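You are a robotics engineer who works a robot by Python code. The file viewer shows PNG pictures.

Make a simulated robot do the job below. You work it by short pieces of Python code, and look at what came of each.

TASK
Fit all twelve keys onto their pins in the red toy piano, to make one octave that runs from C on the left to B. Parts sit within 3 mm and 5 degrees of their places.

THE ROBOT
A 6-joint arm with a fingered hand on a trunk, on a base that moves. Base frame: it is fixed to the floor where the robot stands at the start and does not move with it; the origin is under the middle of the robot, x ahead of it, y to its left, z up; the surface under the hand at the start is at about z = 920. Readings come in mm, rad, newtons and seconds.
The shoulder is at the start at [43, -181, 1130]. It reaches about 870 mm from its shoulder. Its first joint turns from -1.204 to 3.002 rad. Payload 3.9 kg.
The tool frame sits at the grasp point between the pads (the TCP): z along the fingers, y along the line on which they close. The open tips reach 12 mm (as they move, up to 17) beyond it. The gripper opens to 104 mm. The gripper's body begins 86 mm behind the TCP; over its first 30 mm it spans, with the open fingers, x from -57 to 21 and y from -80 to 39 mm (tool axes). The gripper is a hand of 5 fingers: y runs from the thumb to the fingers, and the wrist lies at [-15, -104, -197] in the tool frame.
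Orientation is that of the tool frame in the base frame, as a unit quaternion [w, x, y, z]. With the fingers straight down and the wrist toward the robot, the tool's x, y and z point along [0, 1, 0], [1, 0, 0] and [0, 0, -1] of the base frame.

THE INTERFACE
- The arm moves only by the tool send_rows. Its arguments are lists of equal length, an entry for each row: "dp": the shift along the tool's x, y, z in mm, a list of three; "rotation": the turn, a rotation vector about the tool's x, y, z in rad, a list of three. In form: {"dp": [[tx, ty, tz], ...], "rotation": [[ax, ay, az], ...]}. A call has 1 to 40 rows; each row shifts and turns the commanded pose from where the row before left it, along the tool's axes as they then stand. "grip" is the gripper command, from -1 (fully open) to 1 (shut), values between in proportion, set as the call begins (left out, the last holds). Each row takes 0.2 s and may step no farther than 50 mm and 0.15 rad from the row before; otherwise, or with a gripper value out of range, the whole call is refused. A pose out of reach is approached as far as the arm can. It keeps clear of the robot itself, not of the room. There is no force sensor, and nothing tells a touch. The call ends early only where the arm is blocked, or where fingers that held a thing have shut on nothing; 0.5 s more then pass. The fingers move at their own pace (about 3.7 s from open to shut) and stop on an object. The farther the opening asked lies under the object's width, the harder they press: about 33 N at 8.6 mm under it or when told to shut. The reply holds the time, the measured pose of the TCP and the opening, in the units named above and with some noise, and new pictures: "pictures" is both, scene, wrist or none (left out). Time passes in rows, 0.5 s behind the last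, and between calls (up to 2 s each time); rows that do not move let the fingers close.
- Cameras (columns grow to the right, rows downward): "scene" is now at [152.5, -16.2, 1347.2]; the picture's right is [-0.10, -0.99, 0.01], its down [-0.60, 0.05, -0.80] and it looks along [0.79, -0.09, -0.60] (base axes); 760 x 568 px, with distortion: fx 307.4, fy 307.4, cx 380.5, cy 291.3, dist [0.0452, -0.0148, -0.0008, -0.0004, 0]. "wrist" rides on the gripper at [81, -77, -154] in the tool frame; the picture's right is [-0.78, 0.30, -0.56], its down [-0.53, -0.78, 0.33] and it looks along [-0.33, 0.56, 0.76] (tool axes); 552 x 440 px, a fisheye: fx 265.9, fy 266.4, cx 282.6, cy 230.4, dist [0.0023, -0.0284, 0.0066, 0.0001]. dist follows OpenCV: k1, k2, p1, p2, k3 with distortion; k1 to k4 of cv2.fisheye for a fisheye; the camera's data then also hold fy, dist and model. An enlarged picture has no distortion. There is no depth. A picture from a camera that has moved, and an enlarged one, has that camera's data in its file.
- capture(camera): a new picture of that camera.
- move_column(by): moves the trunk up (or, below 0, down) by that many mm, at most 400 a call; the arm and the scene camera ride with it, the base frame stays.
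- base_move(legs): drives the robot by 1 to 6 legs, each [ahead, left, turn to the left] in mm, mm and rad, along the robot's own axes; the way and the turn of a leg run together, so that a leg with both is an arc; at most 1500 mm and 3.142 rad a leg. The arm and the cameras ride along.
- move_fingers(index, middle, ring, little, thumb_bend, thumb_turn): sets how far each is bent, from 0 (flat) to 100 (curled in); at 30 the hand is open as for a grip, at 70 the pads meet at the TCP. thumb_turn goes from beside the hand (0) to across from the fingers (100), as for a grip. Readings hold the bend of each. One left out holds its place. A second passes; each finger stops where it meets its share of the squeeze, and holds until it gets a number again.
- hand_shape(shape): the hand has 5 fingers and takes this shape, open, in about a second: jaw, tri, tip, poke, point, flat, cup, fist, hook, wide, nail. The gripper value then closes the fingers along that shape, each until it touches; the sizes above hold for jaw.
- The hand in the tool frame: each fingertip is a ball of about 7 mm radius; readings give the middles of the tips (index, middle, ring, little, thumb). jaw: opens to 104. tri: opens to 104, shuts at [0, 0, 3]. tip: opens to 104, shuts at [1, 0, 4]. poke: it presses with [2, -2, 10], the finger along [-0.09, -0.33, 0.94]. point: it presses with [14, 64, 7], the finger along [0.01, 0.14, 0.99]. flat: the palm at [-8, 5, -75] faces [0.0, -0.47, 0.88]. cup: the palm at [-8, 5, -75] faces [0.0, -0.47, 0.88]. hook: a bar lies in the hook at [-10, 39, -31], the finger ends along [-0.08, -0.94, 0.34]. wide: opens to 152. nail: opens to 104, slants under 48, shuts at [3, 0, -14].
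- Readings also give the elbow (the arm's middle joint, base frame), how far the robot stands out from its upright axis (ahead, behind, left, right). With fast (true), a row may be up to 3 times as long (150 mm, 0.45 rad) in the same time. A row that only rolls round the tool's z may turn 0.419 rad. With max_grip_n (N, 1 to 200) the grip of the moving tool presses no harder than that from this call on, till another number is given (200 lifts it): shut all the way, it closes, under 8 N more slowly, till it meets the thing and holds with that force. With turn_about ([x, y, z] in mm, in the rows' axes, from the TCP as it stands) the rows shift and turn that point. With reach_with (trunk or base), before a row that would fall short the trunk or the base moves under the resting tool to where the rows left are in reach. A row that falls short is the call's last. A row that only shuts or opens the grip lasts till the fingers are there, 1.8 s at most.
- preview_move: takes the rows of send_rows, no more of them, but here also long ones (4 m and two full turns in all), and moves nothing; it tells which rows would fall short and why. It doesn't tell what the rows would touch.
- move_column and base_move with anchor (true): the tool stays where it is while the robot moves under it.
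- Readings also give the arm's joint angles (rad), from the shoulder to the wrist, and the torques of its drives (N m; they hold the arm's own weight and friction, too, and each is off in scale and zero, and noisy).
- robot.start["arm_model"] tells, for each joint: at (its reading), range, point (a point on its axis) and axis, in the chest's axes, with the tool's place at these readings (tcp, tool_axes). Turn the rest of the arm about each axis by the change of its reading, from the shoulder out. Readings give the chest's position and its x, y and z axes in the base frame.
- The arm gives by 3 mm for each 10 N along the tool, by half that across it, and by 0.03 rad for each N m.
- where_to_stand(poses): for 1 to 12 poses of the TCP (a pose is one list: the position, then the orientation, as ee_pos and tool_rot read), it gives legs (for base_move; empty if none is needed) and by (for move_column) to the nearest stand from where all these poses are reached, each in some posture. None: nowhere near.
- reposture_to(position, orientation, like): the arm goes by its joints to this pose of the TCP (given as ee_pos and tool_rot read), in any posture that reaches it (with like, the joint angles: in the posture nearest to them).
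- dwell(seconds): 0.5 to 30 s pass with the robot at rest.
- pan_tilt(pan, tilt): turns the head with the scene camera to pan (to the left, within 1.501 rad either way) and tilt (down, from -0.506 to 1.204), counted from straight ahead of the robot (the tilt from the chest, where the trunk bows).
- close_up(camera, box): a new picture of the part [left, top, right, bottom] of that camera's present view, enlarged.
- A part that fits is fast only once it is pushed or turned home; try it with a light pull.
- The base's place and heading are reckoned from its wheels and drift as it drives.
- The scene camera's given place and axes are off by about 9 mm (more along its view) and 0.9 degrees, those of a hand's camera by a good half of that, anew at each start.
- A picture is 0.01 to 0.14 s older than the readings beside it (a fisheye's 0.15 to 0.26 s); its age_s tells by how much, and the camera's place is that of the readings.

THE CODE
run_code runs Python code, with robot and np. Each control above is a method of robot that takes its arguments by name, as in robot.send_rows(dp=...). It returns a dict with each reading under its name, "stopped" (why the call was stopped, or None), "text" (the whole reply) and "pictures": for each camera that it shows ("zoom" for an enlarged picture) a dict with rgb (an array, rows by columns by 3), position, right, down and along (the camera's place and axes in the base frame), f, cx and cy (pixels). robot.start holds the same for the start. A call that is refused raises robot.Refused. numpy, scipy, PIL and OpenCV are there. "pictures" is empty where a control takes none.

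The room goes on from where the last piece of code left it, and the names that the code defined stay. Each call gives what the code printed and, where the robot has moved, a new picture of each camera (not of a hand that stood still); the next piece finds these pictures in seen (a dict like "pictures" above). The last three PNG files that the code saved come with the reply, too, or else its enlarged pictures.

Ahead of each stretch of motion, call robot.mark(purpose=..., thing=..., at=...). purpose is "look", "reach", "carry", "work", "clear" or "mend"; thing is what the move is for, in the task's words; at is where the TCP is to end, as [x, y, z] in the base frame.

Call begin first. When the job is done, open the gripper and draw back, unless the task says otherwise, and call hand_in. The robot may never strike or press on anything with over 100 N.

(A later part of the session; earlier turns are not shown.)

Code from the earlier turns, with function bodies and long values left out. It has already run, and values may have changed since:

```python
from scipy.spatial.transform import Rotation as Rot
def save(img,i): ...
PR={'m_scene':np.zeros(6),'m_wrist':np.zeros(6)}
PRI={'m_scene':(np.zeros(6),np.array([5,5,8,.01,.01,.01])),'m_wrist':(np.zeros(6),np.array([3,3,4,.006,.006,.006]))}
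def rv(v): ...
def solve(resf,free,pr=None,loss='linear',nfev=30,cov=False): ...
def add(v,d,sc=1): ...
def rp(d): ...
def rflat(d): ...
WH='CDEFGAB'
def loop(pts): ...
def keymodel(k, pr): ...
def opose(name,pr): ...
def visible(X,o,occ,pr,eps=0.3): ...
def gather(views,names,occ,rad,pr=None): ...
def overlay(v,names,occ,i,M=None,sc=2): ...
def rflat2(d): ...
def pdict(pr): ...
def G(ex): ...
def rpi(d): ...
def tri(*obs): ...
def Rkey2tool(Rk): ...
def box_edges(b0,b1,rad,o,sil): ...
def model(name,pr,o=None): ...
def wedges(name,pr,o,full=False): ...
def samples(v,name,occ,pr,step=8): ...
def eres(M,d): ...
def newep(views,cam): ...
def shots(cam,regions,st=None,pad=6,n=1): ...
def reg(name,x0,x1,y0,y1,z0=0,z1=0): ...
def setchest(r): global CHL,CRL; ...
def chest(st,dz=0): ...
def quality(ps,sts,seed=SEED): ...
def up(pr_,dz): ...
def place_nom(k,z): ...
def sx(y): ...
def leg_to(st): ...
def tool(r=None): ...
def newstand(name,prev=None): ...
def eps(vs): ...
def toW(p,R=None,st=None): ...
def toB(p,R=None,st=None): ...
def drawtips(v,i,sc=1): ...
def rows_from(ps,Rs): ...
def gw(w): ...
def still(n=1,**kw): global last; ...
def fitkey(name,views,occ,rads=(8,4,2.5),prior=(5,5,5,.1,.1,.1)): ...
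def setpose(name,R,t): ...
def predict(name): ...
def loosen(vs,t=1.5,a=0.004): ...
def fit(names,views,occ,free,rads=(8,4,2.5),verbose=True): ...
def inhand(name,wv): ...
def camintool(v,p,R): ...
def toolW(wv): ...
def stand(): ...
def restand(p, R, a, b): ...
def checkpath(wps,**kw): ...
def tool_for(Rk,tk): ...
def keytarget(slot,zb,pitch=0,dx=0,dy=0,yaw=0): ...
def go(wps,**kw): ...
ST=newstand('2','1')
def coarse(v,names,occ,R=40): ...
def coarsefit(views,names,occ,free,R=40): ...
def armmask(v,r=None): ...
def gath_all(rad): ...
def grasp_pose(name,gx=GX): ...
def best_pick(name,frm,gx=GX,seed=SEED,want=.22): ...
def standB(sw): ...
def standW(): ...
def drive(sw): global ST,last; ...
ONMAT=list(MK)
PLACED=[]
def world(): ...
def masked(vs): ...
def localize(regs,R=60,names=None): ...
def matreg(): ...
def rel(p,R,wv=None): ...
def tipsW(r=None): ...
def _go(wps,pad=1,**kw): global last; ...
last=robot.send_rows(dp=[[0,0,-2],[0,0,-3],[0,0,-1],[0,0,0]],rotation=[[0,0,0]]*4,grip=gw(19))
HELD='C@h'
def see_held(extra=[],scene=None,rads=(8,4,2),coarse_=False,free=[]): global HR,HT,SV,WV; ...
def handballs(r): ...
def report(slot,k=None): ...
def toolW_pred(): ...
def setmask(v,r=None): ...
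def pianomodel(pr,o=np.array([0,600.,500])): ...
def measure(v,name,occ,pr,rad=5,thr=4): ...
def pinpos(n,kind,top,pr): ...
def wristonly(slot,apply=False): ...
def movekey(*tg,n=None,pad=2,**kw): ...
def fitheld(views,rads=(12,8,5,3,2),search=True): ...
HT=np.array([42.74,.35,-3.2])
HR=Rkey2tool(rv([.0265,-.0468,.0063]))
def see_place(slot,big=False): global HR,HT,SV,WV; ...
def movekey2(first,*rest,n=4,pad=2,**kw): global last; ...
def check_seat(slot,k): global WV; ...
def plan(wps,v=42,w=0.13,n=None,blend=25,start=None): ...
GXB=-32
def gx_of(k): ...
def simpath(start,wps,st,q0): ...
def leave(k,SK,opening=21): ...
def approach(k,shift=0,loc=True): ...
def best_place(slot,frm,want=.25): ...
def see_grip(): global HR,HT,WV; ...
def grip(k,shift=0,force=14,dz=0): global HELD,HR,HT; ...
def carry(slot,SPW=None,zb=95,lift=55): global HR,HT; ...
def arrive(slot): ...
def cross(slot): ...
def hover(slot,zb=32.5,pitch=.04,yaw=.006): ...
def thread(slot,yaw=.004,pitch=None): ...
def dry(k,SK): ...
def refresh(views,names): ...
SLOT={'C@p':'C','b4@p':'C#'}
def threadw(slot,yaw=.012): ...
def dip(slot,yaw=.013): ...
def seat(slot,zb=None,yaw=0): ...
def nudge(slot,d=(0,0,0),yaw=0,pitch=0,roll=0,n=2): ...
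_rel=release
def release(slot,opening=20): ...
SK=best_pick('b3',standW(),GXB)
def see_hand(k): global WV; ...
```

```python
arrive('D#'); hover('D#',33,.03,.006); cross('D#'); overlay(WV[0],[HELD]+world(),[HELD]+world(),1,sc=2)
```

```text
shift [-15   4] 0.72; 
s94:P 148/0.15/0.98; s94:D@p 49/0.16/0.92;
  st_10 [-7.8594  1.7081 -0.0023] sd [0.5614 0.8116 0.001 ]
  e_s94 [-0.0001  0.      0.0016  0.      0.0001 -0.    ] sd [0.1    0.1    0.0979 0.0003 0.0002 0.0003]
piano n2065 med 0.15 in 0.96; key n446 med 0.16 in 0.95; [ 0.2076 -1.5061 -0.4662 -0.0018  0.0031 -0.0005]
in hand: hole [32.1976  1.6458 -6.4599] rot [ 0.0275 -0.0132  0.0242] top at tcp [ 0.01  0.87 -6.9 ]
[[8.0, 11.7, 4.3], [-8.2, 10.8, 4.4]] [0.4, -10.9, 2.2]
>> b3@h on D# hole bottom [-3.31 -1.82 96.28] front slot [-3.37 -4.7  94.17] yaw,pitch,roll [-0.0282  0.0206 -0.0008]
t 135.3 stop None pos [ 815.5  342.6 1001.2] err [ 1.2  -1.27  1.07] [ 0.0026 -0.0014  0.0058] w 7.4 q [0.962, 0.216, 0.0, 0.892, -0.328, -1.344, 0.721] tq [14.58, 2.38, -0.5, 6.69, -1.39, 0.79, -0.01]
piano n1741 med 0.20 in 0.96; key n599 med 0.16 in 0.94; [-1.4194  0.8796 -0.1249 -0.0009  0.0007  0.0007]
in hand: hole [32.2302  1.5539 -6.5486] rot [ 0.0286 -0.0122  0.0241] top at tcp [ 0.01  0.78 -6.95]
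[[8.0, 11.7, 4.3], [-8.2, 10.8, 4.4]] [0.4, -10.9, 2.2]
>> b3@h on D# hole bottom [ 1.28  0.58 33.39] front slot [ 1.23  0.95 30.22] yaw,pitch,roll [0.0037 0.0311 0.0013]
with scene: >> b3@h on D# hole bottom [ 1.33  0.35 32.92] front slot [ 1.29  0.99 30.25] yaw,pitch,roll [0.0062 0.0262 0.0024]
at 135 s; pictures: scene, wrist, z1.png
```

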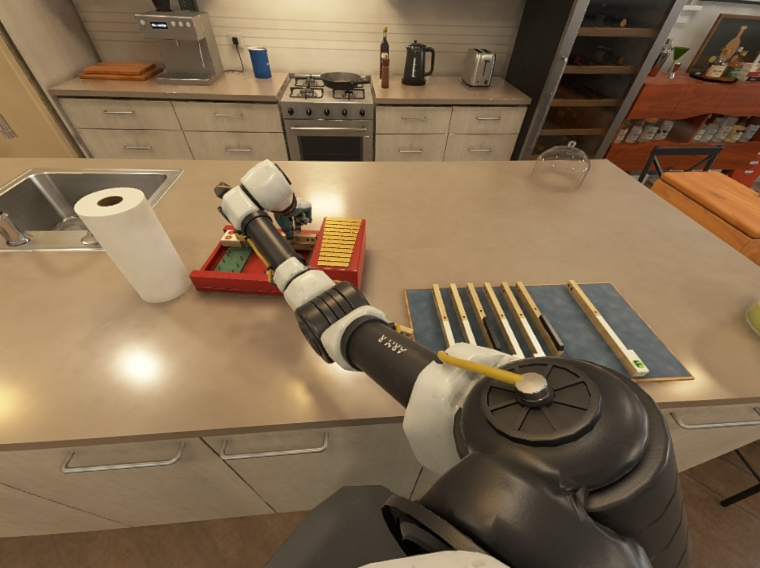

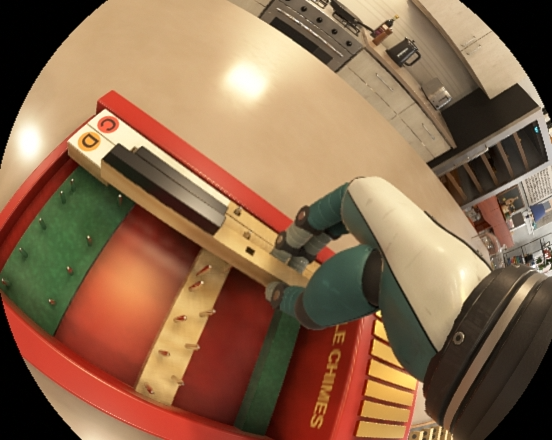

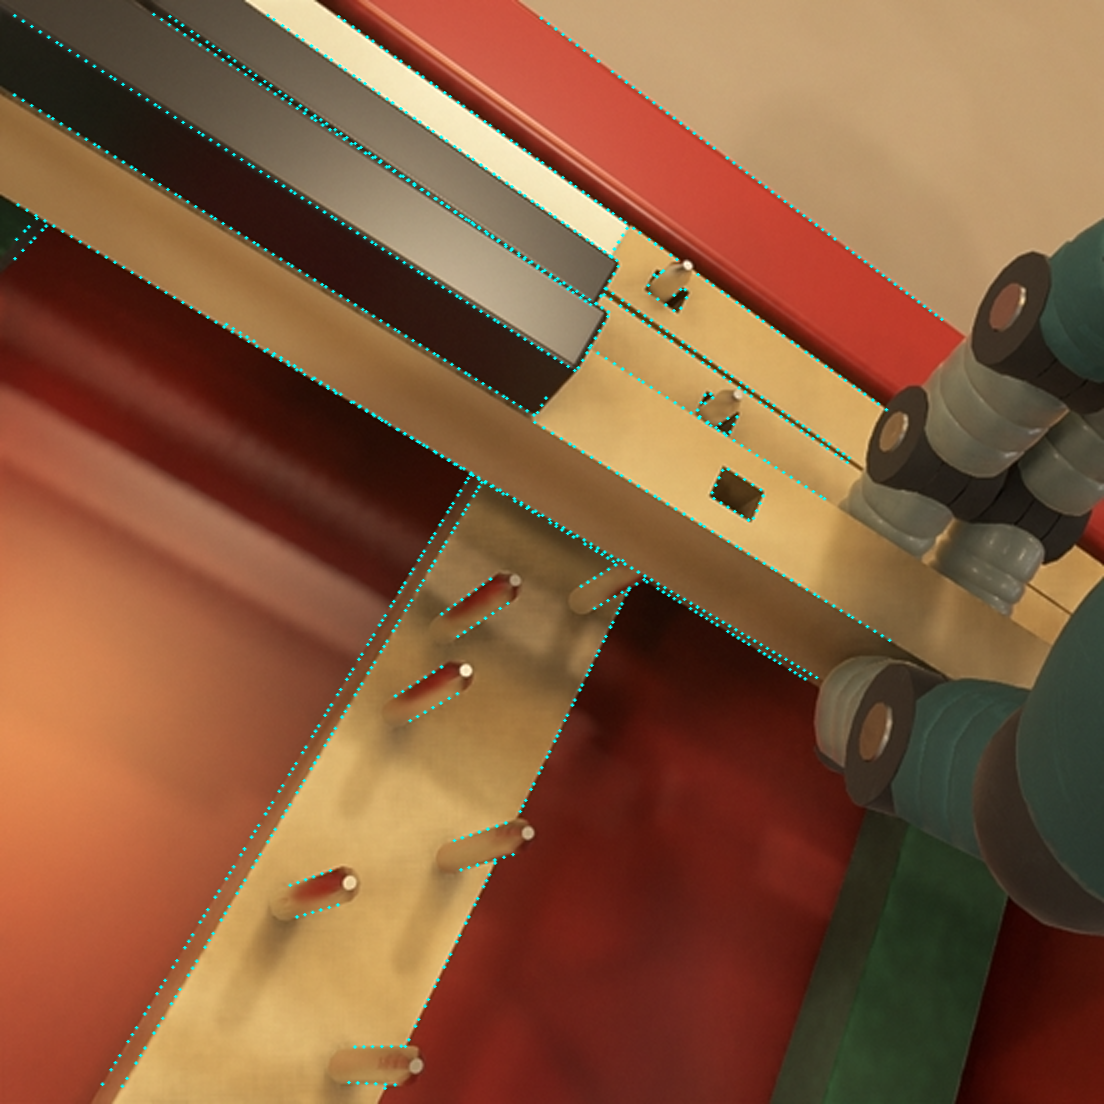

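```python
TGT=tool_for(*keytarget('D#',33,.03,yaw=.006)); GAIN=.65
def est():
    pt,Rt=toolW(WV)
    if TGT is None: return pt,Rt
    return TGT[0]+GAIN*(pt-TGT[0]),TGT[1]@rv(GAIN*Rot.from_matrix(TGT[1].T@Rt).as_rotvec())
def relk(p,R):
    pt,Rt=est(); p0,R0=tool(); D=R0@Rt.T; return p0+D@(p-pt),D@R
def movekey(*tg,n=None,pad=2,**kw):
    global TGT,GAIN
    r=go([rel(*tool_for(*t)) for t in tg],n=n,pad=pad,**kw); TGT=tool_for(*tg[-1]); GAIN=.7; return r
def movekey2(first,*rest,n=4,pad=2,**kw):
    global last,TGT,GAIN
    a=relk(*tool_for(*first)); bs=[relk(*tool_for(*t)) for t in rest]
    p1,R1=plan([a],n=2); p2,R2=plan(bs,n=n,start=a,blend=0)
    dp,ro=rows_from(np.r_[p1,p2[1:]],np.r_[R1,R2[1:]]); dp+=[[0,0,0]]*pad; ro+=[[0,0,0]]*pad
    r=last=robot.send_rows(dp=dp,rotation=ro,**kw); p,R=tool(); TGT=tool_for(*rest[-1]); GAIN=.55
    print('t',r['time'],'stop',r['stopped'],'err',(p-bs[-1][0]).round(2),Rot.from_matrix(bs[-1][1].T@R).as_rotvec().round(4),'w',r['grip_width'],'tq',r['joint torques'])
    assert not r['stopped']
thread('D#'); seat('D#'); release('D#')
```

```text
t 137.0 stop None err [-0.49  0.78 -0.38] [ 0.0021 -0.0006 -0.002 ] w 7.6 tq [14.47, 2.52, -0.25, 7.07, -1.34, 0.69, 0.01]
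piano n1819 med 0.19 in 0.98; key n608 med 0.16 in 0.89; [-0.5867  1.47   -0.2363 -0.0008  0.0025  0.0017]
in hand: hole [32.5526  1.2371 -6.4747] rot [ 0.0252 -0.0263  0.0238] top at tcp [ 0.02  0.47 -7.34]
[[8.0, 11.7, 4.3], [-8.6, 10.2, 3.9]] [0.4, -10.9, 2.2]
>> b3@h on D# hole bottom [ 1.2   0.84 21.96] front slot [ 0.84  1.15 13.39] yaw,pitch,roll [ 0.0031  0.0841 -0.002 ]
zb 15.756451939875824
t 138.3 stop None err [0.29 0.63 1.2 ] [-0.0046  0.004  -0.0035] w 6.9 tq [14.1, 1.96, -0.41, 5.86, -1.2, 0.64, 0.01]
piano n1805 med 0.19 in 0.98; key n594 med 0.12 in 0.91; [-1.092   2.1448 -0.7903 -0.0013  0.     -0.0001]
in hand: hole [32.8043  1.5403 -6.1331] rot [ 0.0212 -0.0123  0.0315] top at tcp [ 0.02  0.51 -6.55]
[[8.9, 10.5, 4.0], [-8.6, 10.2, 3.9]] [1.1, -11.1, 2.9]
>> b3@h on D# hole bottom [ 0.21  0.13 16.65] front slot [-0.29 -0.28  6.53] yaw,pitch,roll [-0.0041  0.0994 -0.0052]
Traceback (most recent call last):
  File "code76", line 20, in <module>
    thread('D#'); seat('D#'); release('D#')
                  ~~~~^^^^^^
  File "code70", line 6, in seat
    hb,fb,e=see_place(slot); assert hb[2]<18 and abs(fb[1])<1.1 and fb[2]<5.5,'front pin not in'
                                    ^^^^^^^^^^^^^^^^^^^^^^^^^^^^^^^^^^^^^^^^^
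AssertionError: front pin not in
at 138 s; pictures: scene, wrist, 546_zoom.png, 547_zoom.png, 548_zoom.png
```

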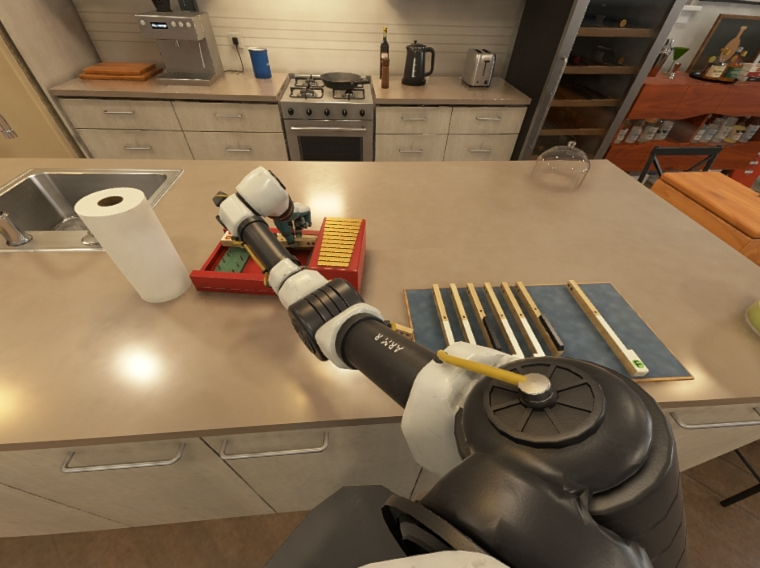

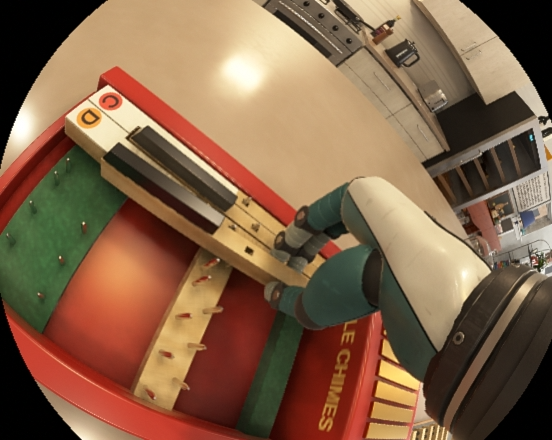

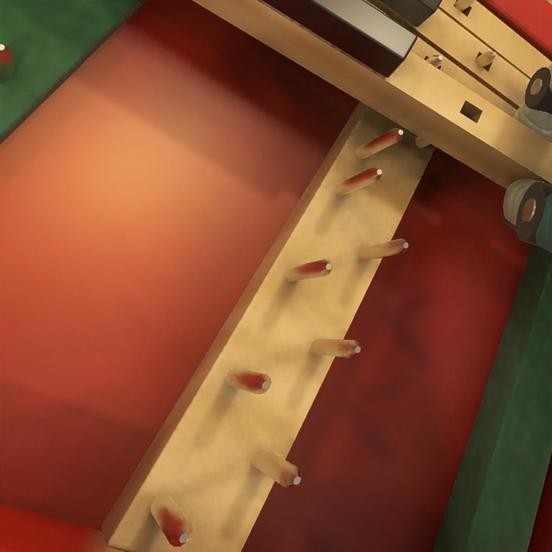

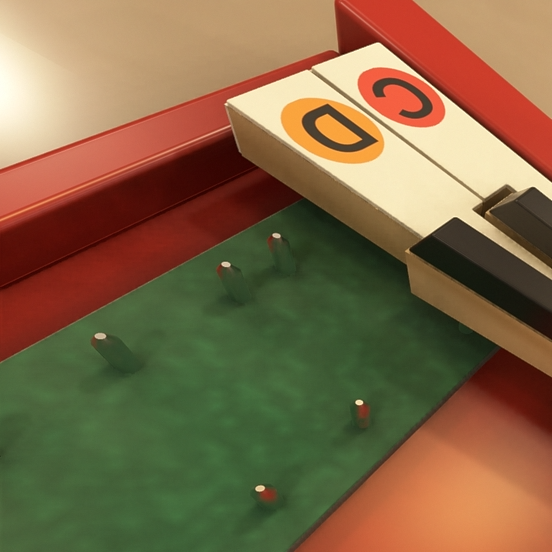

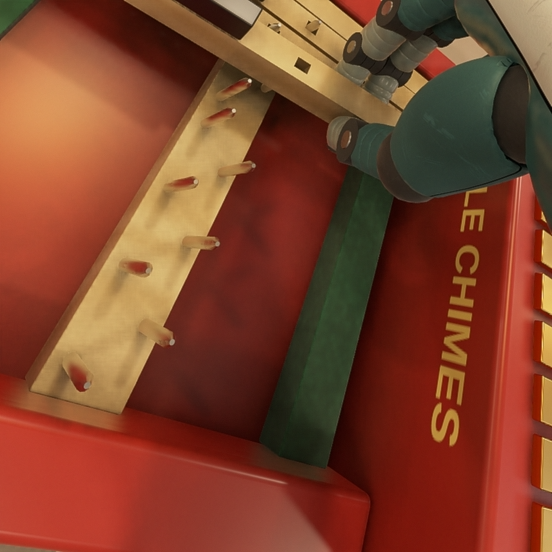

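```python
hb,fb,e=nudge('D#',(-.4,0,-.5),pitch=.022); assert fb[2]<6 and abs(fb[1])<1.1
release('D#')
```

```text
t 139.2 stop None pos [815.9 343.  986.7] err [0.03 0.33 0.  ] [-0.0009  0.0035 -0.0038] w 6.9 q [0.998, 0.192, 0.0, 0.764, -0.412, -1.309, 0.724] tq [13.18, 2.41, -0.33, 5.63, -1.01, 0.27, -0.07]
piano n1791 med 0.20 in 0.98; key n613 med 0.13 in 0.91; [-0.0086  1.2929 -0.9924 -0.0039  0.0005 -0.0009]
in hand: hole [33.1973  1.1582 -6.7623] rot [ 0.0229 -0.0242  0.0364] top at tcp [ 0.03 -0.04 -7.58]
[[8.9, 10.5, 4.0], [-8.6, 10.2, 3.9]] [1.1, -11.1, 2.9]
>> b3@h on D# hole bottom [ 0.33  0.55 16.88] front slot [-0.51 -0.43  3.85] yaw,pitch,roll [-0.0096  0.1282 -0.0067]
t 140.7 None [814.6, 341.6, 985.4] w 22.1 [[7.8, 19.3, 4.6], [-9.9, 17.5, 4.2], [-25.0, -7.4, -55.7], [-36.2, -8.1, -61.1], [0.4, -17.9, 3.1]] [61.0, 62.0, 95.0, 96.0, 62.0, 100.0]
w101:b3@p 187/0.07/0.99; w101:b3@p 174/0.07/0.87; w101:b3@p 124/0.06/0.97; w101:b3@p 78/0.10/1.00;
  o_b3@p [813.525  372.1335 973.9905   1.3767  -0.0001   0.0085] sd [0.1519 0.0874 0.2937 0.002  0.0036 0.0015]
>> b3@p on D# hole bottom [-0.42  0.07  0.55] front slot [-0.42 -0.06  0.59] yaw,pitch,roll [-0.0014 -0.0005  0.0082]
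at 141 s; pictures: scene, wrist, z1.png
```

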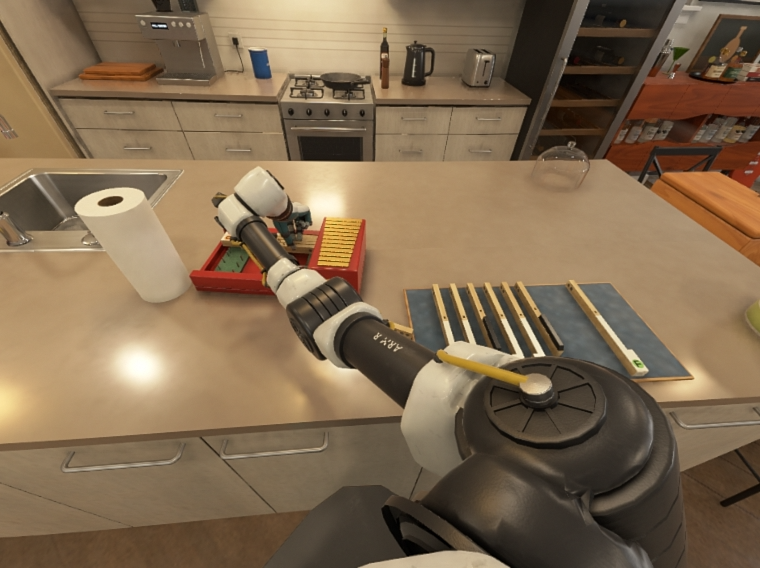

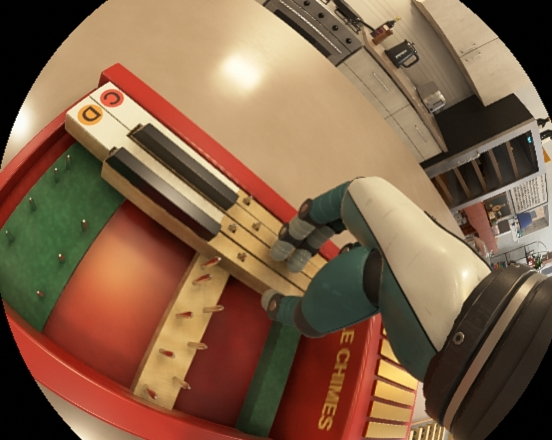

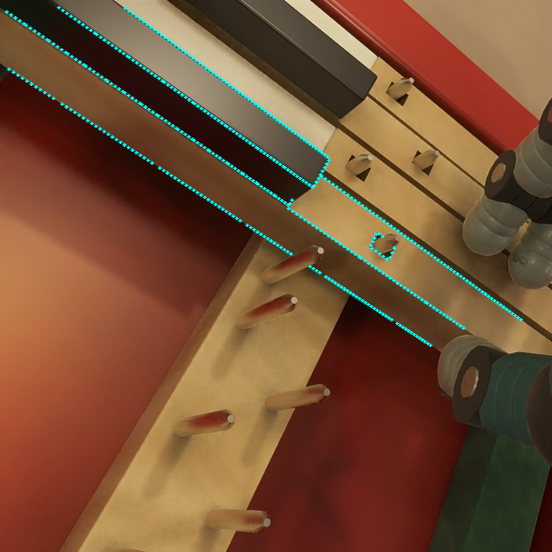

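```python
NAME='E key'
SK=best_pick('E',standW()); dry('E',SK)
leave('E',SK,opening=17.5); approach('E',-1.2)
overlay(WV[0],ONMAT,world(),1,sc=1)
```

```text
stand [ 21.55 175.     0.32] quality 0.23 [   0.37    1.02    1.31    1.59   -1.65   -1.32   48.04 1129.49]
after drive [ 783.366   -29.6281 1055.    ] err 0.0 margin 0.32 step 0.16
t 142.2 stop None pos [ 815.3  339.9 1054.6] err [ 0.7 -1.7 -0.4] [ 0.0008 -0.0072  0.0012] w 16.5 q [1.051, 0.232, 0.0, 0.916, -0.291, -1.459, 0.663] tq [14.59, 2.94, -0.41, 6.87, -1.35, 0.67, 0.0]
t 144.5 drive None [ 27.734 173.027   0.323] want [ 21.55 175.     0.32]
shift [17 -7] 0.62; shift [9 1] 0.78; 
s102:b5 82/0.57/0.90; s102:P 327/0.15/0.97; s102:C@p 62/0.32/0.98; s102:b4@p 133/0.28/0.94; s102:D@p 85/0.36/0.93; s102:b3@p 162/0.37/0.99; s102:F 124/0.10/1.00; s102:b2 36/0.06/1.00;
  st_11 [-6.8545  1.888   0.0063] sd [0.1892 0.3457 0.0004]
  e_s102 [ 0.0001  0.      0.0569  0.     -0.0002  0.    ] sd [0.1    0.1    0.0854 0.0002 0.0001 0.0003]
rows 20 max err 0.0 min margin 0.36 max step 0.16 min elbow z 1084 | every row is in reach fingertips at the last pose, as now bent (base frame): [[568.0, -163.0, 962.0], [585.0, -164.0, 962.0], [600.0, -188.0, 1021.0], [612.0, -190.0, 1028.0], [574.0, -195.0, 963.0]]
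t 148.9 stop None pos [ 576.5 -179.4  967.2] err [0.7  0.25 1.  ] [-0.002   0.0023  0.0019] w 16.5 q [0.328, 1.101, 0.0, 1.386, 1.682, -1.621, -1.26] tq [6.92, 12.93, -0.46, 3.4, -0.06, 0.33, 0.0]
fit n506 med 0.12 in 0.99 [-0.6374 -0.7972  0.8082 -0.0018  0.0002  0.    ] {'B': [530.948, -126.266, 947.941, 3.076], 'E': [528.063, -170.16, 947.933, 3.076], 'b1': [549.738, -83.476, 947.954, 3.077], 'b2': [541.433, -211.525, 947.968, 3.098]}
in hand: hole [40.9173  1.9389 19.3268] rot [-0.0001 -0.001   0.0007] top at tcp [ 0.    1.91 19.29]
true [ 568.7851 -174.7603  967.2215] read [ 570.7687 -173.8619  967.2   ] [[7.5, 15.9, 4.6], [-8.5, 15.6, 3.6], [-24.4, -7.3, -55.1], [-37.2, -8.0, -61.9], [0.3, -15.9, 3.3]]
at 149 s; pictures: scene, wrist, z1.png
```

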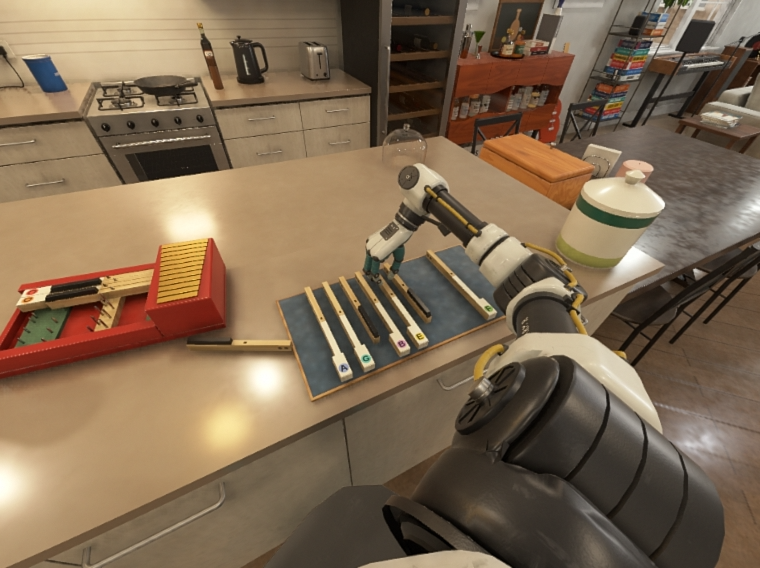

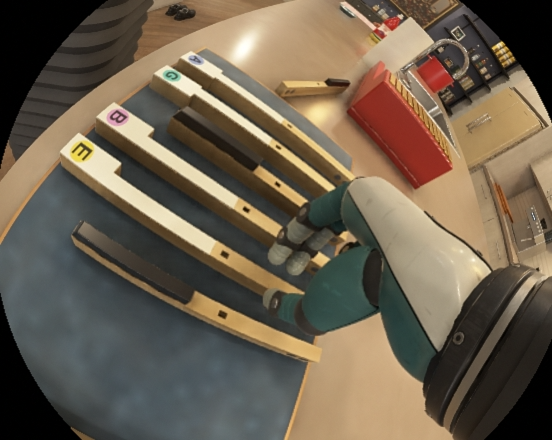

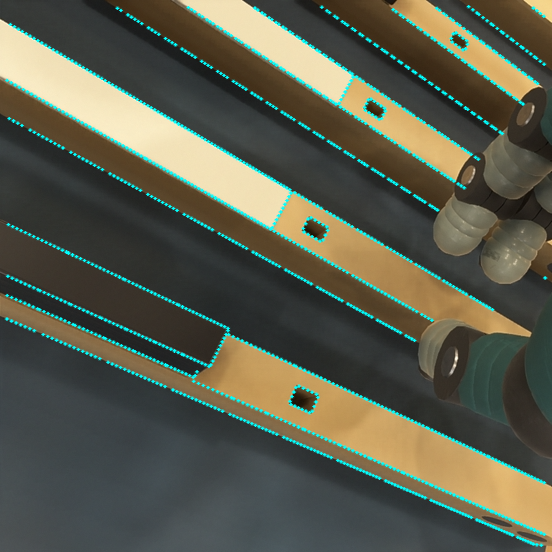

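```python
def tiny(): save(np.zeros((8,8,3),np.uint8),1)
grip('E',-.8,force=15,dz=.3); carry('E',best_place('E',standW(),want=.3)); tiny()
```

```text
t 150.3 stop None pos [ 576.2 -177.3  942. ] err [-1.42  1.02 -0.51] [ 0.0021  0.0009 -0.0007] w 16.5 q [0.323, 1.052, 0.0, 1.351, 1.632, -1.609, -1.299] tq [6.74, 11.84, -0.56, 3.32, 0.1, 0.35, -0.06]
t 151.4 None [576.5, -177.6, 942.1] w 8.6 [[9.0, 11.6, 4.4], [-8.1, 11.1, 3.8], [-24.4, -7.0, -60.4], [-35.6, -8.8, -67.4], [0.5, -10.9, 2.5]] [67.0, 67.0, 98.0, 100.0, 67.0, 100.0]
w105:E@h 156/0.18/1.00; w105:E@h 124/0.14/0.99;
  o_E@h [ 529.8258 -166.7627  948.0303    3.0689   -0.0063    0.0324] sd [0.167  0.3084 0.6136 0.0028 0.0055 0.0031]
in hand: hole [41.7026  2.4699 -5.6224] rot [0.0326 0.0062 0.0067] top at tcp [ 0.    2.18 -5.37]
stand [ 24.52 220.     0.76] quality 0.31 [   0.99    0.19    0.77   -0.44   -1.34    0.78   61.54 1123.83]
rows 21 max err 0.0 min margin 0.36 max step 0.16 min elbow z 1078 | every row is in reach fingertips at the last pose, as now bent (base frame): [[801.0, -33.0, 1060.0], [791.0, -47.0, 1060.0], [765.0, -49.0, 1124.0], [758.0, -57.0, 1131.0], [778.0, -28.0, 1060.0]]
t 156.2 stop None pos [ 787.6  -34.3 1064.2] err [ 0.36 -0.68  0.15] [-0.0034  0.0048 -0.0061] w 8.3 q [1.037, 0.218, 0.0, 0.956, -0.353, -1.487, 0.721] tq [15.1, 2.19, -0.41, 6.44, -1.34, 0.83, -0.02]
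t 158.0 drive None [ 23.667 219.985   0.764] want [ 24.52 220.     0.76]
at 158 s; pictures: scene, wrist, z1.png
```

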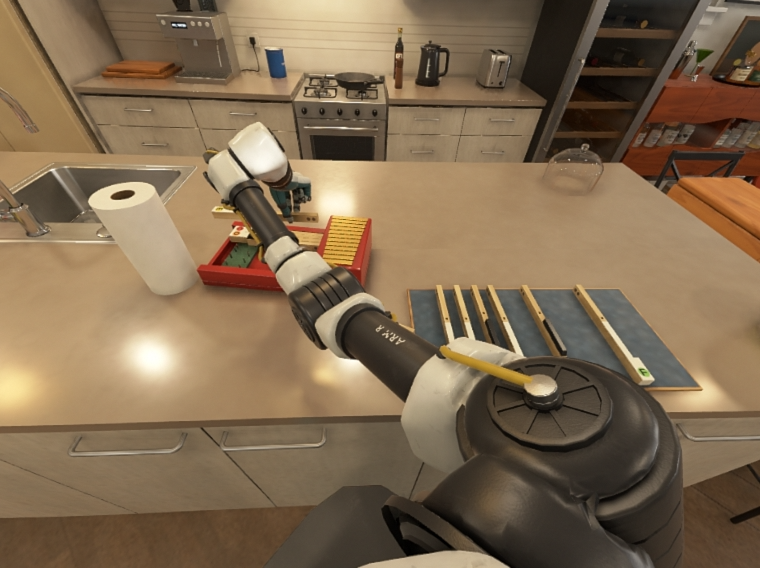

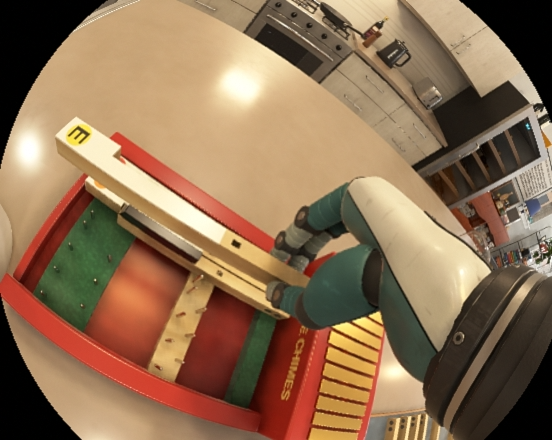

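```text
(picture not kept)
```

```python
arrive('E'); hb,fb,e=hover('E',34,.02,.012); assert np.abs(hb[:2]).max()<3
threadw('E'); dip('E'); save(WV[3]['rgb'],1)
```

```text
shift [-16   3] 0.66; 
s106:P 122/0.13/0.98;
  st_12 [-8.6675  2.4826 -0.0019] sd [0.6003 0.7392 0.0009]
  e_s106 [-0.0002  0.0001  0.0096 -0.     -0.     -0.    ] sd [0.1    0.1    0.0981 0.0003 0.0003 0.0003]
piano n1855 med 0.14 in 0.95; key n430 med 0.15 in 0.86; [-2.0428  4.9493 -0.8443 -0.0034  0.0003 -0.0002]
in hand: hole [42.4497  1.4838 -4.7129] rot [ 0.0269 -0.035  -0.0024] top at tcp [ 0.03  1.61 -6.2 ]
[[9.0, 11.6, 4.4], [-7.9, 10.3, 3.3]] [0.5, -10.9, 2.5]
>> E@h on E hole bottom [ 4.45  1.36 95.03] front slot [ 4.31  2.36 89.1 ] yaw,pitch,roll [ 0.0078  0.0467 -0.0031]
t 159.8 stop None pos [ 802.4  346.9 1001.2] err [-0.41  1.12 -0.14] [-0.0024 -0.0027  0.0037] w 8.3 q [0.927, 0.23, 0.0, 0.951, -0.323, -1.374, 0.784] tq [14.78, 3.97, -0.76, 6.5, -1.39, 0.91, 0.01]
piano n1788 med 0.19 in 0.97; key n660 med 0.16 in 0.97; [ 0.1424  1.6661  0.9822 -0.0019 -0.0005 -0.0009]
in hand: hole [42.4787  1.41   -4.69  ] rot [ 0.0316 -0.0357 -0.0029] top at tcp [ 0.03  1.56 -6.21]
[[9.0, 11.6, 4.4], [-7.9, 10.3, 3.3]] [0.5, -10.9, 2.5]
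>> E@h on E hole bottom [-1.79 -0.31 33.61] front slot [-1.82  0.77 30.92] yaw,pitch,roll [0.0085 0.0212 0.0003]
t 161.2 stop None err [-0.18  1.96 -0.01] [ 0.0033 -0.005   0.0022] w 8.3 tq [14.24, 3.04, -0.16, 7.14, -1.42, 0.75, -0.04]
piano n1694 med 0.17 in 0.98; key n680 med 0.12 in 0.97; [-0.021  -0.1437 -0.3273 -0.0024 -0.0009  0.0002]
in hand: hole [42.5208  1.3976 -4.4164] rot [ 0.0315 -0.0401 -0.004 ] top at tcp [ 0.03  1.59 -6.12]
[[9.0, 11.6, 4.4], [-7.9, 10.3, 3.3]] [0.5, -10.9, 2.5]
>> E@h on E hole bottom [-0.06  0.11 23.23] front slot [-0.09  1.33 20.94] yaw,pitch,roll [0.0096 0.0181 0.0028]
t 162.5 stop None err [-0.67 -1.35  1.32] [-0.0007  0.0097  0.0018] w 8.3 tq [14.5, 2.95, 0.0, 6.89, -1.42, 0.7, -0.06]
piano n1778 med 0.17 in 0.96; key n680 med 0.11 in 1.00; [-0.7245  0.9293  0.4069 -0.0022  0.0014 -0.0012]
in hand: hole [42.4998  1.4408 -4.5666] rot [ 0.0313 -0.0368 -0.0032] top at tcp [ 0.03  1.6  -6.13]
[[9.0, 11.6, 4.4], [-7.9, 10.3, 3.3]] [0.5, -10.9, 2.5]
>> E@h on E hole bottom [ 0.61  0.12 20.57] front slot [ 0.4   1.3  13.36] yaw,pitch,roll [0.0093 0.0568 0.0038]
at 163 s; pictures: scene, wrist, z1.png
```

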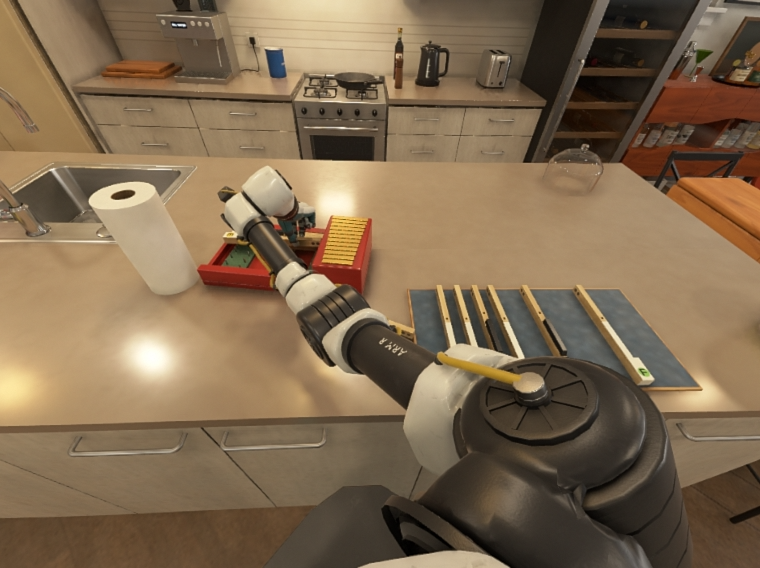

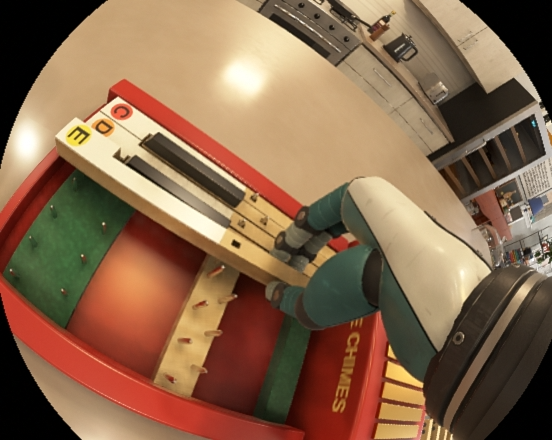

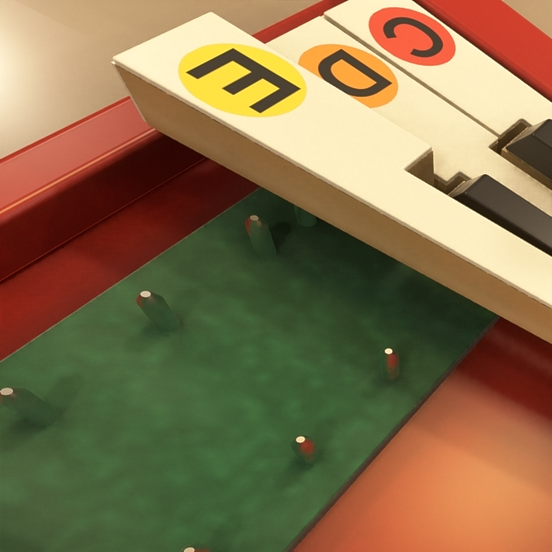

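```python
def seat(slot,zb=None,yaw=0.001):
    b='#' in slot; pitch=.126 if b else .10; top=(HT+HR@[-HT[0],0,0])[2]
    zb=zb or float(np.clip(20.9+12.6-max(top,-6.6)-19.9-HT[0]*pitch,14,16.2)); print('zb',zb)
    movekey2(keytarget(slot,19.9,.088 if b else .07,dx=-.4 if b else -.2,yaw=yaw),keytarget(slot,zb,pitch,dx=-.5 if b else -.3,yaw=yaw),n=2)
    hb,fb,e=see_place(slot); assert hb[2]<18.5 and abs(fb[1])<1.1 and fb[2]<6.2,'front pin not in'
seat('E'); release('E')
```

```text
zb 15.478772409514967
t 163.8 stop None err [ 2.77  0.85 -1.  ] [-0.0021  0.0005 -0.0099] w 8.3 tq [14.15, 2.81, -0.44, 7.25, -1.41, 0.61, -0.02]
piano n1819 med 0.15 in 0.95; key n657 med 0.12 in 0.99; [-0.8058  0.5529  0.0029 -0.0004  0.0005 -0.0001]
in hand: hole [42.5335  1.6603 -4.2435] rot [ 0.0324 -0.0395 -0.0006] top at tcp [ 0.03  1.71 -5.92]
[[9.0, 11.6, 4.4], [-7.9, 10.3, 3.3]] [0.5, -10.9, 2.5]
>> E@h on E hole bottom [-0.25 -0.33 15.03] front slot [-0.88  0.4   2.36] yaw,pitch,roll [ 0.0057  0.0999 -0.0015]
t 165.4 None [804.3, 350.2, 987.1] w 19.5 [[8.9, 17.4, 4.9], [-8.1, 17.2, 4.1], [-25.3, -7.3, -56.1], [-37.2, -8.2, -63.1], [0.6, -16.7, 3.1]] [62.0, 62.0, 95.0, 97.0, 63.0, 100.0]
w112:E@p 168/0.14/1.00; w112:E@p 158/0.13/0.97; w112:E@p 108/0.14/1.00; w112:E@p 74/0.10/1.00;
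  o_E@p [802.8553 390.0697 973.475    1.3819   0.0007   0.0047] sd [0.1906 0.1518 0.4083 0.002  0.0038 0.0021]
>> E@p on E hole bottom [-0.87 -0.36  0.03] front slot [-0.87  0.13 -0.01] yaw,pitch,roll [0.0039 0.0003 0.0044]
at 165 s; pictures: scene, wrist, z1.png
```

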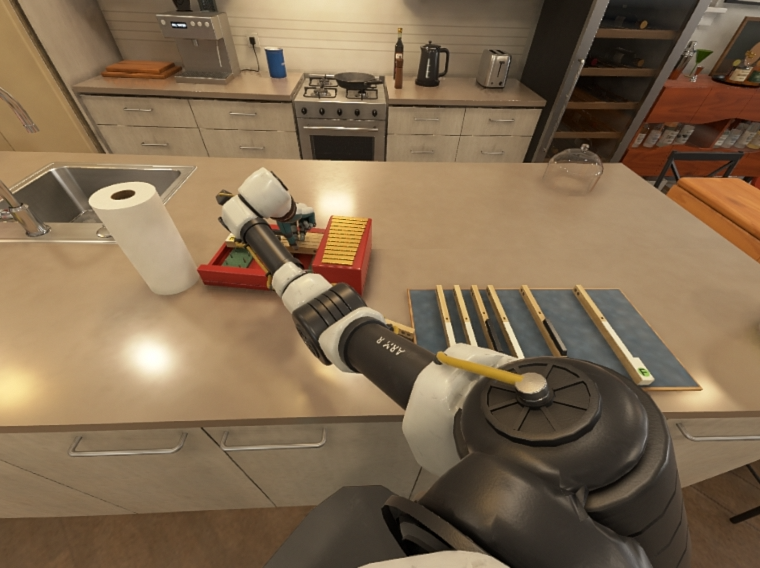

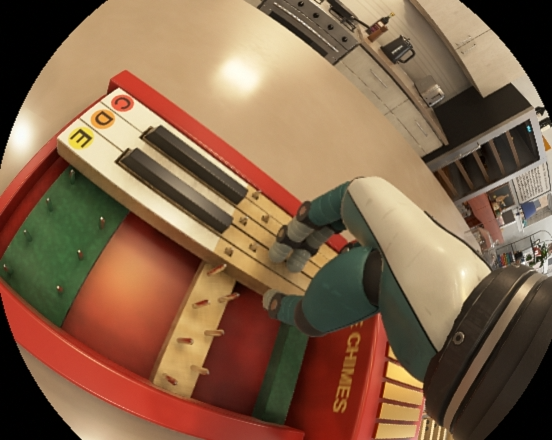

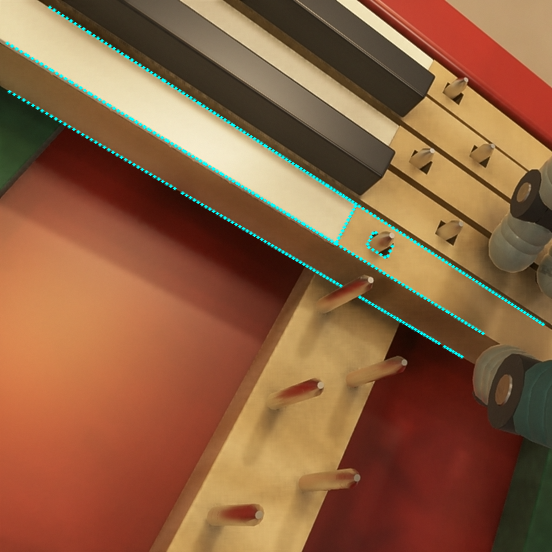

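```python
NAME='F key'
SK=best_pick('F',standW()); dry('F',SK)
leave('F',SK,opening=20); approach('F',0)
assert abs(inhand('F',WV)[0][1])<4
grip('F',0,force=15,dz=.3); carry('F',best_place('F',standW(),want=.3)); tiny()
```

```text
stand [10.    0.    0.32] quality 0.23 [   0.38    1.01    1.3     1.59   -1.65   -1.33   48.13 1129.02]
after drive [ 765.5566 -207.8768 1055.    ] err 0.0 margin 0.31 step 0.16
t 166.7 stop None pos [ 801.8  350.7 1054.2] err [-2.5  0.5 -0.8] [ 0.0026 -0.0031 -0.001 ] w 19.5 q [1.04, 0.23, 0.0, 0.932, -0.319, -1.489, 0.721] tq [15.28, 2.57, -0.64, 6.2, -1.29, 0.75, -0.03]
t 169.4 drive None [10.428  0.145  0.309] want [10.    0.    0.32]
shift [23 -9] 0.55; shift [11  0] 0.80; 
s113:b5 170/0.33/0.89; s113:P 214/0.20/0.97; s113:C@p 54/0.22/0.98; s113:b4@p 53/0.22/0.96; s113:D@p 51/0.14/1.00; s113:b3@p 50/0.10/1.00; s113:E@p 62/0.13/0.98; s113:A 149/0.11/0.99; s113:G 139/0.13/0.87; s113:B 42/0.52/0.76; s113:b1 149/0.32/0.95;
  st_13 [-6.9111  1.0721  0.0115] sd [0.1609 0.1932 0.0003]
  e_s113 [ 0.0002 -0.0001  0.0377 -0.0002 -0.0001  0.    ] sd [0.1    0.1    0.0904 0.0002 0.0002 0.0003]
rows 21 max err 0.0 min margin 0.31 max step 0.16 min elbow z 1082 | every row is in reach fingertips at the last pose, as now bent (base frame): [[554.0, -338.0, 962.0], [571.0, -339.0, 962.0], [586.0, -364.0, 1021.0], [597.0, -366.0, 1028.0], [560.0, -372.0, 963.0]]
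t 174.3 stop None pos [ 560.7 -355.4  966.9] err [-0.76 -0.28  0.69] [0.0021 0.002  0.0013] w 19.5 q [0.372, 1.065, 0.0, 1.367, 1.635, -1.658, -1.264] tq [7.38, 11.77, -0.22, 3.88, 0.02, 0.39, 0.0]
fit n502 med 0.13 in 0.99 [-1.3054 -0.963   1.2765  0.0017  0.0011  0.0003] {'F': [516.73, -344.986, 947.941, 3.082]}
in hand: hole [40.7954  1.6361 19.6354] rot [-0.0039  0.     -0.0002] top at tcp [ 0.    1.65 19.64]
true [ 557.3598 -348.9683  967.5842] read [ 557.835  -347.8627  966.9   ] [[8.9, 17.4, 4.9], [-8.1, 17.2, 4.1], [-25.1, -6.4, -55.0], [-36.4, -8.2, -61.9], [0.6, -16.7, 3.1]]
in hand: hole [40.7954  1.6361 19.6354] rot [-0.0039  0.     -0.0002] top at tcp [ 0.    1.65 19.64]
t 175.6 stop None pos [ 561.5 -353.3  940.9] err [-0.47  0.57 -0.96] [-0.0023 -0.0038 -0.0018] w 19.5 q [0.365, 1.019, 0.0, 1.325, 1.597, -1.639, -1.311] tq [7.67, 11.72, -0.38, 3.55, 0.02, 0.21, -0.07]
t 177.0 None [563.2, -352.7, 941.5] w 7.9 [[8.7, 10.1, 3.7], [-7.6, 11.8, 3.2], [-24.1, -7.3, -60.8], [-35.7, -6.9, -65.6], [-0.1, -10.9, 3.0]] [67.0, 68.0, 98.0, 99.0, 67.0, 100.0]
w116:F@h 158/0.20/1.00; w116:F@h 131/0.12/1.00;
  o_F@h [ 517.7749 -341.7001  947.8069    3.1022   -0.0039    0.0427] sd [0.1451 0.2627 0.528  0.0024 0.0049 0.003 ]
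in hand: hole [42.4026  0.5637 -6.1042] rot [ 0.0464  0.0064 -0.0207] top at tcp [ 0.01  1.44 -5.81]
stand [ 23.2  200.     0.76] quality 0.30 [   1.      0.14    0.75   -0.51   -1.34    0.85   60.68 1124.88]
rows 21 max err 0.0 min margin 0.32 max step 0.16 min elbow z 1073 | every row is in reach fingertips at the last pose, as now bent (base frame): [[781.0, -193.0, 1059.0], [771.0, -207.0, 1060.0], [746.0, -208.0, 1123.0], [739.0, -217.0, 1129.0], [759.0, -188.0, 1060.0]]
t 182.2 stop None pos [ 765.9 -195.4 1063. ] err [-1.15 -2.37 -0.58] [ 0.0002 -0.0022  0.0004] w 8.3 q [1.045, 0.176, 0.0, 0.939, -0.396, -1.497, 0.75] tq [15.24, 2.79, 0.03, 6.38, -1.32, 0.88, -0.06]
t 184.4 drive None [ 14.661 203.833   0.758] want [ 23.2  200.     0.76]
at 184 s; pictures: scene, wrist, z1.png
```

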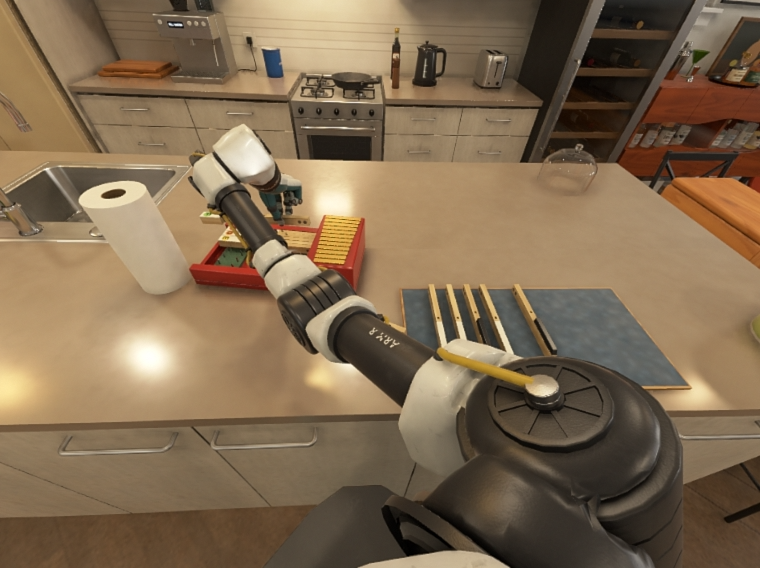

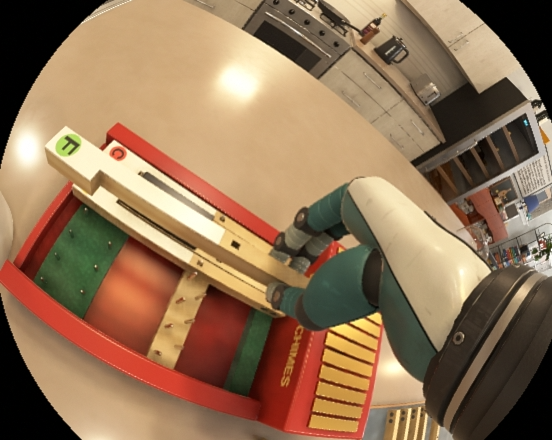

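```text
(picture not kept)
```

```python
def arrive(slot):
    localize([reg('P',-30,165,-100,100),reg('P',-230,-60,-100,100,0,60)],names=['P']+PLACED); return see_place(slot,big=True)
arrive('F'); hb,fb,e=hover('F',33.5,.02,.012); assert np.abs(hb[:2]).max()<3
threadw('F'); dip('F'); save(WV[3]['rgb'],1)
```

```text
shift [-20   4] 0.70; shift [-17   3] 0.79; 
s117:P 96/0.10/1.00; s117:P 92/0.08/0.99; s117:C@p 33/0.07/1.00; s117:b4@p 27/0.19/0.96;
  st_14 [-7.9523  0.387   0.0031] sd [0.3907 0.5964 0.0007]
  e_s117 [-0.0001 -0.0001  0.0246  0.     -0.0001 -0.    ] sd [0.1    0.1    0.0935 0.0003 0.0002 0.0003]
piano n1989 med 0.17 in 0.98; key n496 med 0.13 in 0.96; [ 0.1444 -0.6023 -0.2103 -0.0021  0.0032 -0.0014]
in hand: hole [42.6529  1.0141 -4.1782] rot [ 0.0431 -0.0344 -0.0043] top at tcp [ 0.03  1.23 -5.64]
[[8.7, 10.1, 3.7], [-10.0, 11.3, 3.1]] [-0.1, -11.6, 2.9]
>> F@h on F hole bottom [-1.55  0.48 92.92] front slot [-1.7   0.42 86.59] yaw,pitch,roll [-0.0005  0.0498  0.0148]
t 186.4 stop None pos [ 791.5  351.1 1001.8] err [ 1.13 -0.61 -0.03] [ 0.0046 -0.0021  0.0025] w 7.4 q [0.942, 0.178, 0.0, 0.929, -0.377, -1.368, 0.812] tq [14.68, 2.64, -0.35, 6.66, -1.38, 0.74, 0.0]
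piano n1849 med 0.19 in 0.94; key n685 med 0.12 in 0.98; [-1.1739  1.146  -0.4042 -0.0032  0.0003  0.0002]
in hand: hole [42.3661  0.2058 -4.4487] rot [ 0.0367 -0.0348 -0.015 ] top at tcp [ 0.03  0.87 -5.91]
[[8.7, 10.1, 3.7], [-10.4, 11.6, 4.3]] [-0.6, -12.5, 3.5]
>> F@h on F hole bottom [ 1.17  1.67 34.09] front slot [ 1.11  4.55 31.4 ] yaw,pitch,roll [ 0.0227  0.0211 -0.0035]
t 187.9 stop None err [-0.46 -0.89  0.65] [-0.0007 -0.0005 -0.0038] w 6.9 tq [14.73, 3.07, -0.28, 6.81, -1.48, 0.7, -0.01]
piano n1919 med 0.18 in 0.95; key n715 med 0.16 in 0.98; [-1.2253  1.7933 -0.7994 -0.0015 -0.0009 -0.0004]
in hand: hole [42.1067 -0.5929 -4.2923] rot [ 0.0245 -0.0359 -0.0302] top at tcp [ 0.05  0.69 -5.79]
[[8.7, 10.1, 3.7], [-10.4, 11.6, 4.3]] [-0.6, -12.5, 3.5]
>> F@h on F hole bottom [ 0.88  0.35 23.66] front slot [ 0.81  4.05 21.75] yaw,pitch,roll [ 0.0291  0.015  -0.0138]
t 189.2 stop None err [ 1.71  2.47 -0.52] [-0.0027  0.0023 -0.0002] w 6.9 tq [14.67, 2.09, -0.36, 7.32, -1.49, 0.76, -0.01]
piano n1936 med 0.18 in 0.96; key n694 med 0.16 in 0.97; [-0.9039  1.0384  0.4677 -0.0021 -0.0004 -0.0027]
in hand: hole [41.9132 -1.1504 -4.5327] rot [ 0.0245 -0.0303 -0.0422] top at tcp [ 0.06  0.63 -5.78]
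[[8.7, 10.1, 3.7], [-10.4, 11.6, 4.3]] [-0.6, -12.5, 3.5]
>> F@h on F hole bottom [ 0.91  0.32 21.12] front slot [ 0.66  2.97 13.63] yaw,pitch,roll [ 0.0209  0.059  -0.0018]
at 189 s; pictures: scene, wrist, z1.png
```

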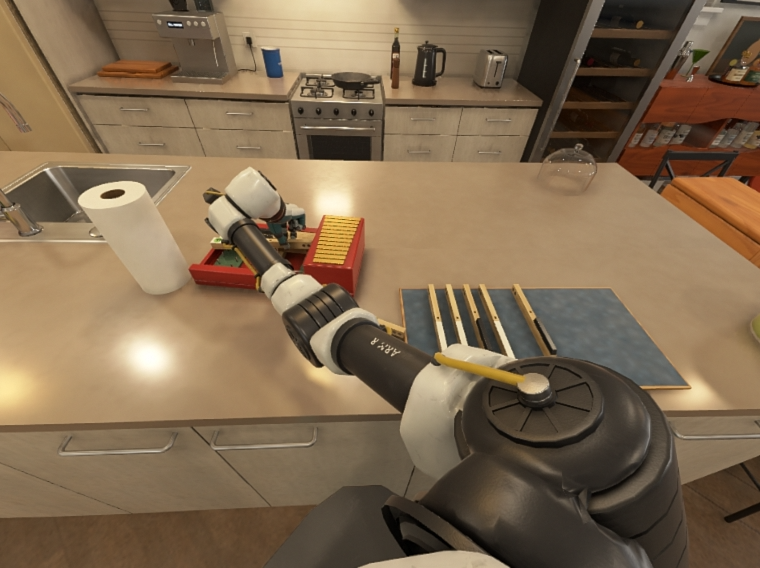

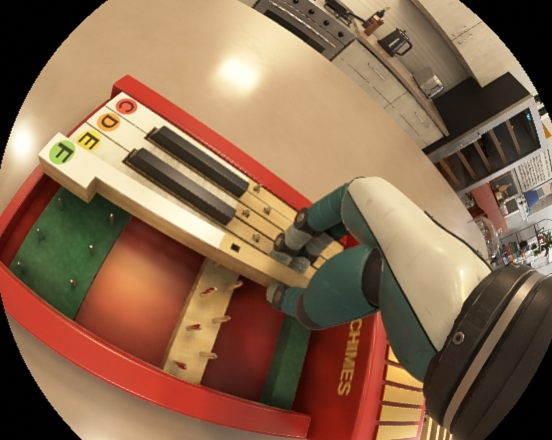

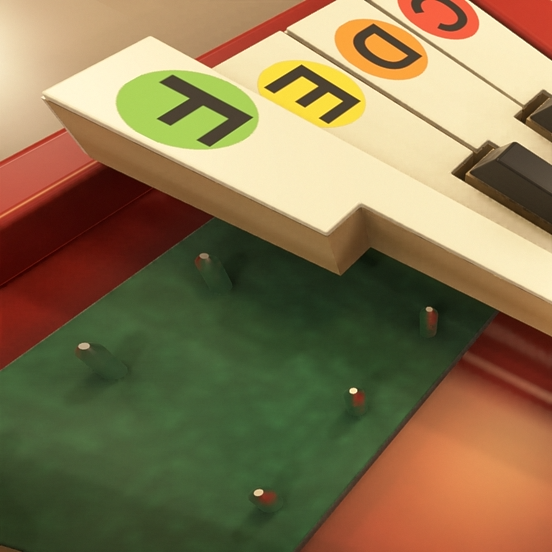

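```python
seat('F',yaw=-.007); release('F')
```

```text
zb 15.190122922150028
t 190.5 stop None err [-2.02 -1.71  0.96] [0.     0.0013 0.0024] w 6.8 tq [14.72, 1.59, -0.24, 6.44, -1.49, 0.68, 0.03]
piano n1934 med 0.18 in 0.94; key n684 med 0.18 in 0.95; [-0.6849  1.6682  0.6301 -0.0034  0.0027  0.0003]
in hand: hole [41.7638 -0.9846 -5.0891] rot [ 0.0241 -0.0145 -0.0409] top at tcp [ 0.04  0.73 -5.67]
[[8.7, 10.1, 3.7], [-10.4, 11.6, 4.3]] [-0.6, -12.5, 3.5]
>> F@h on F hole bottom [-0.19  0.26 16.85] front slot [-0.64 -0.95  6.21] yaw,pitch,roll [-0.0096  0.0839 -0.0031]
Traceback (most recent call last):
  File "code84", line 2, in <module>
    seat('F',yaw=-.007); release('F')
    ~~~~^^^^^^^^^^^^^^^
  File "code81", line 6, in seat
    hb,fb,e=see_place(slot); assert hb[2]<18.5 and abs(fb[1])<1.1 and fb[2]<6.2,'front pin not in'
                                    ^^^^^^^^^^^^^^^^^^^^^^^^^^^^^^^^^^^^^^^^^^^
AssertionError: front pin not in
at 191 s; pictures: scene, wrist, 688_zoom.png, 689_zoom.png, 690_zoom.png
```

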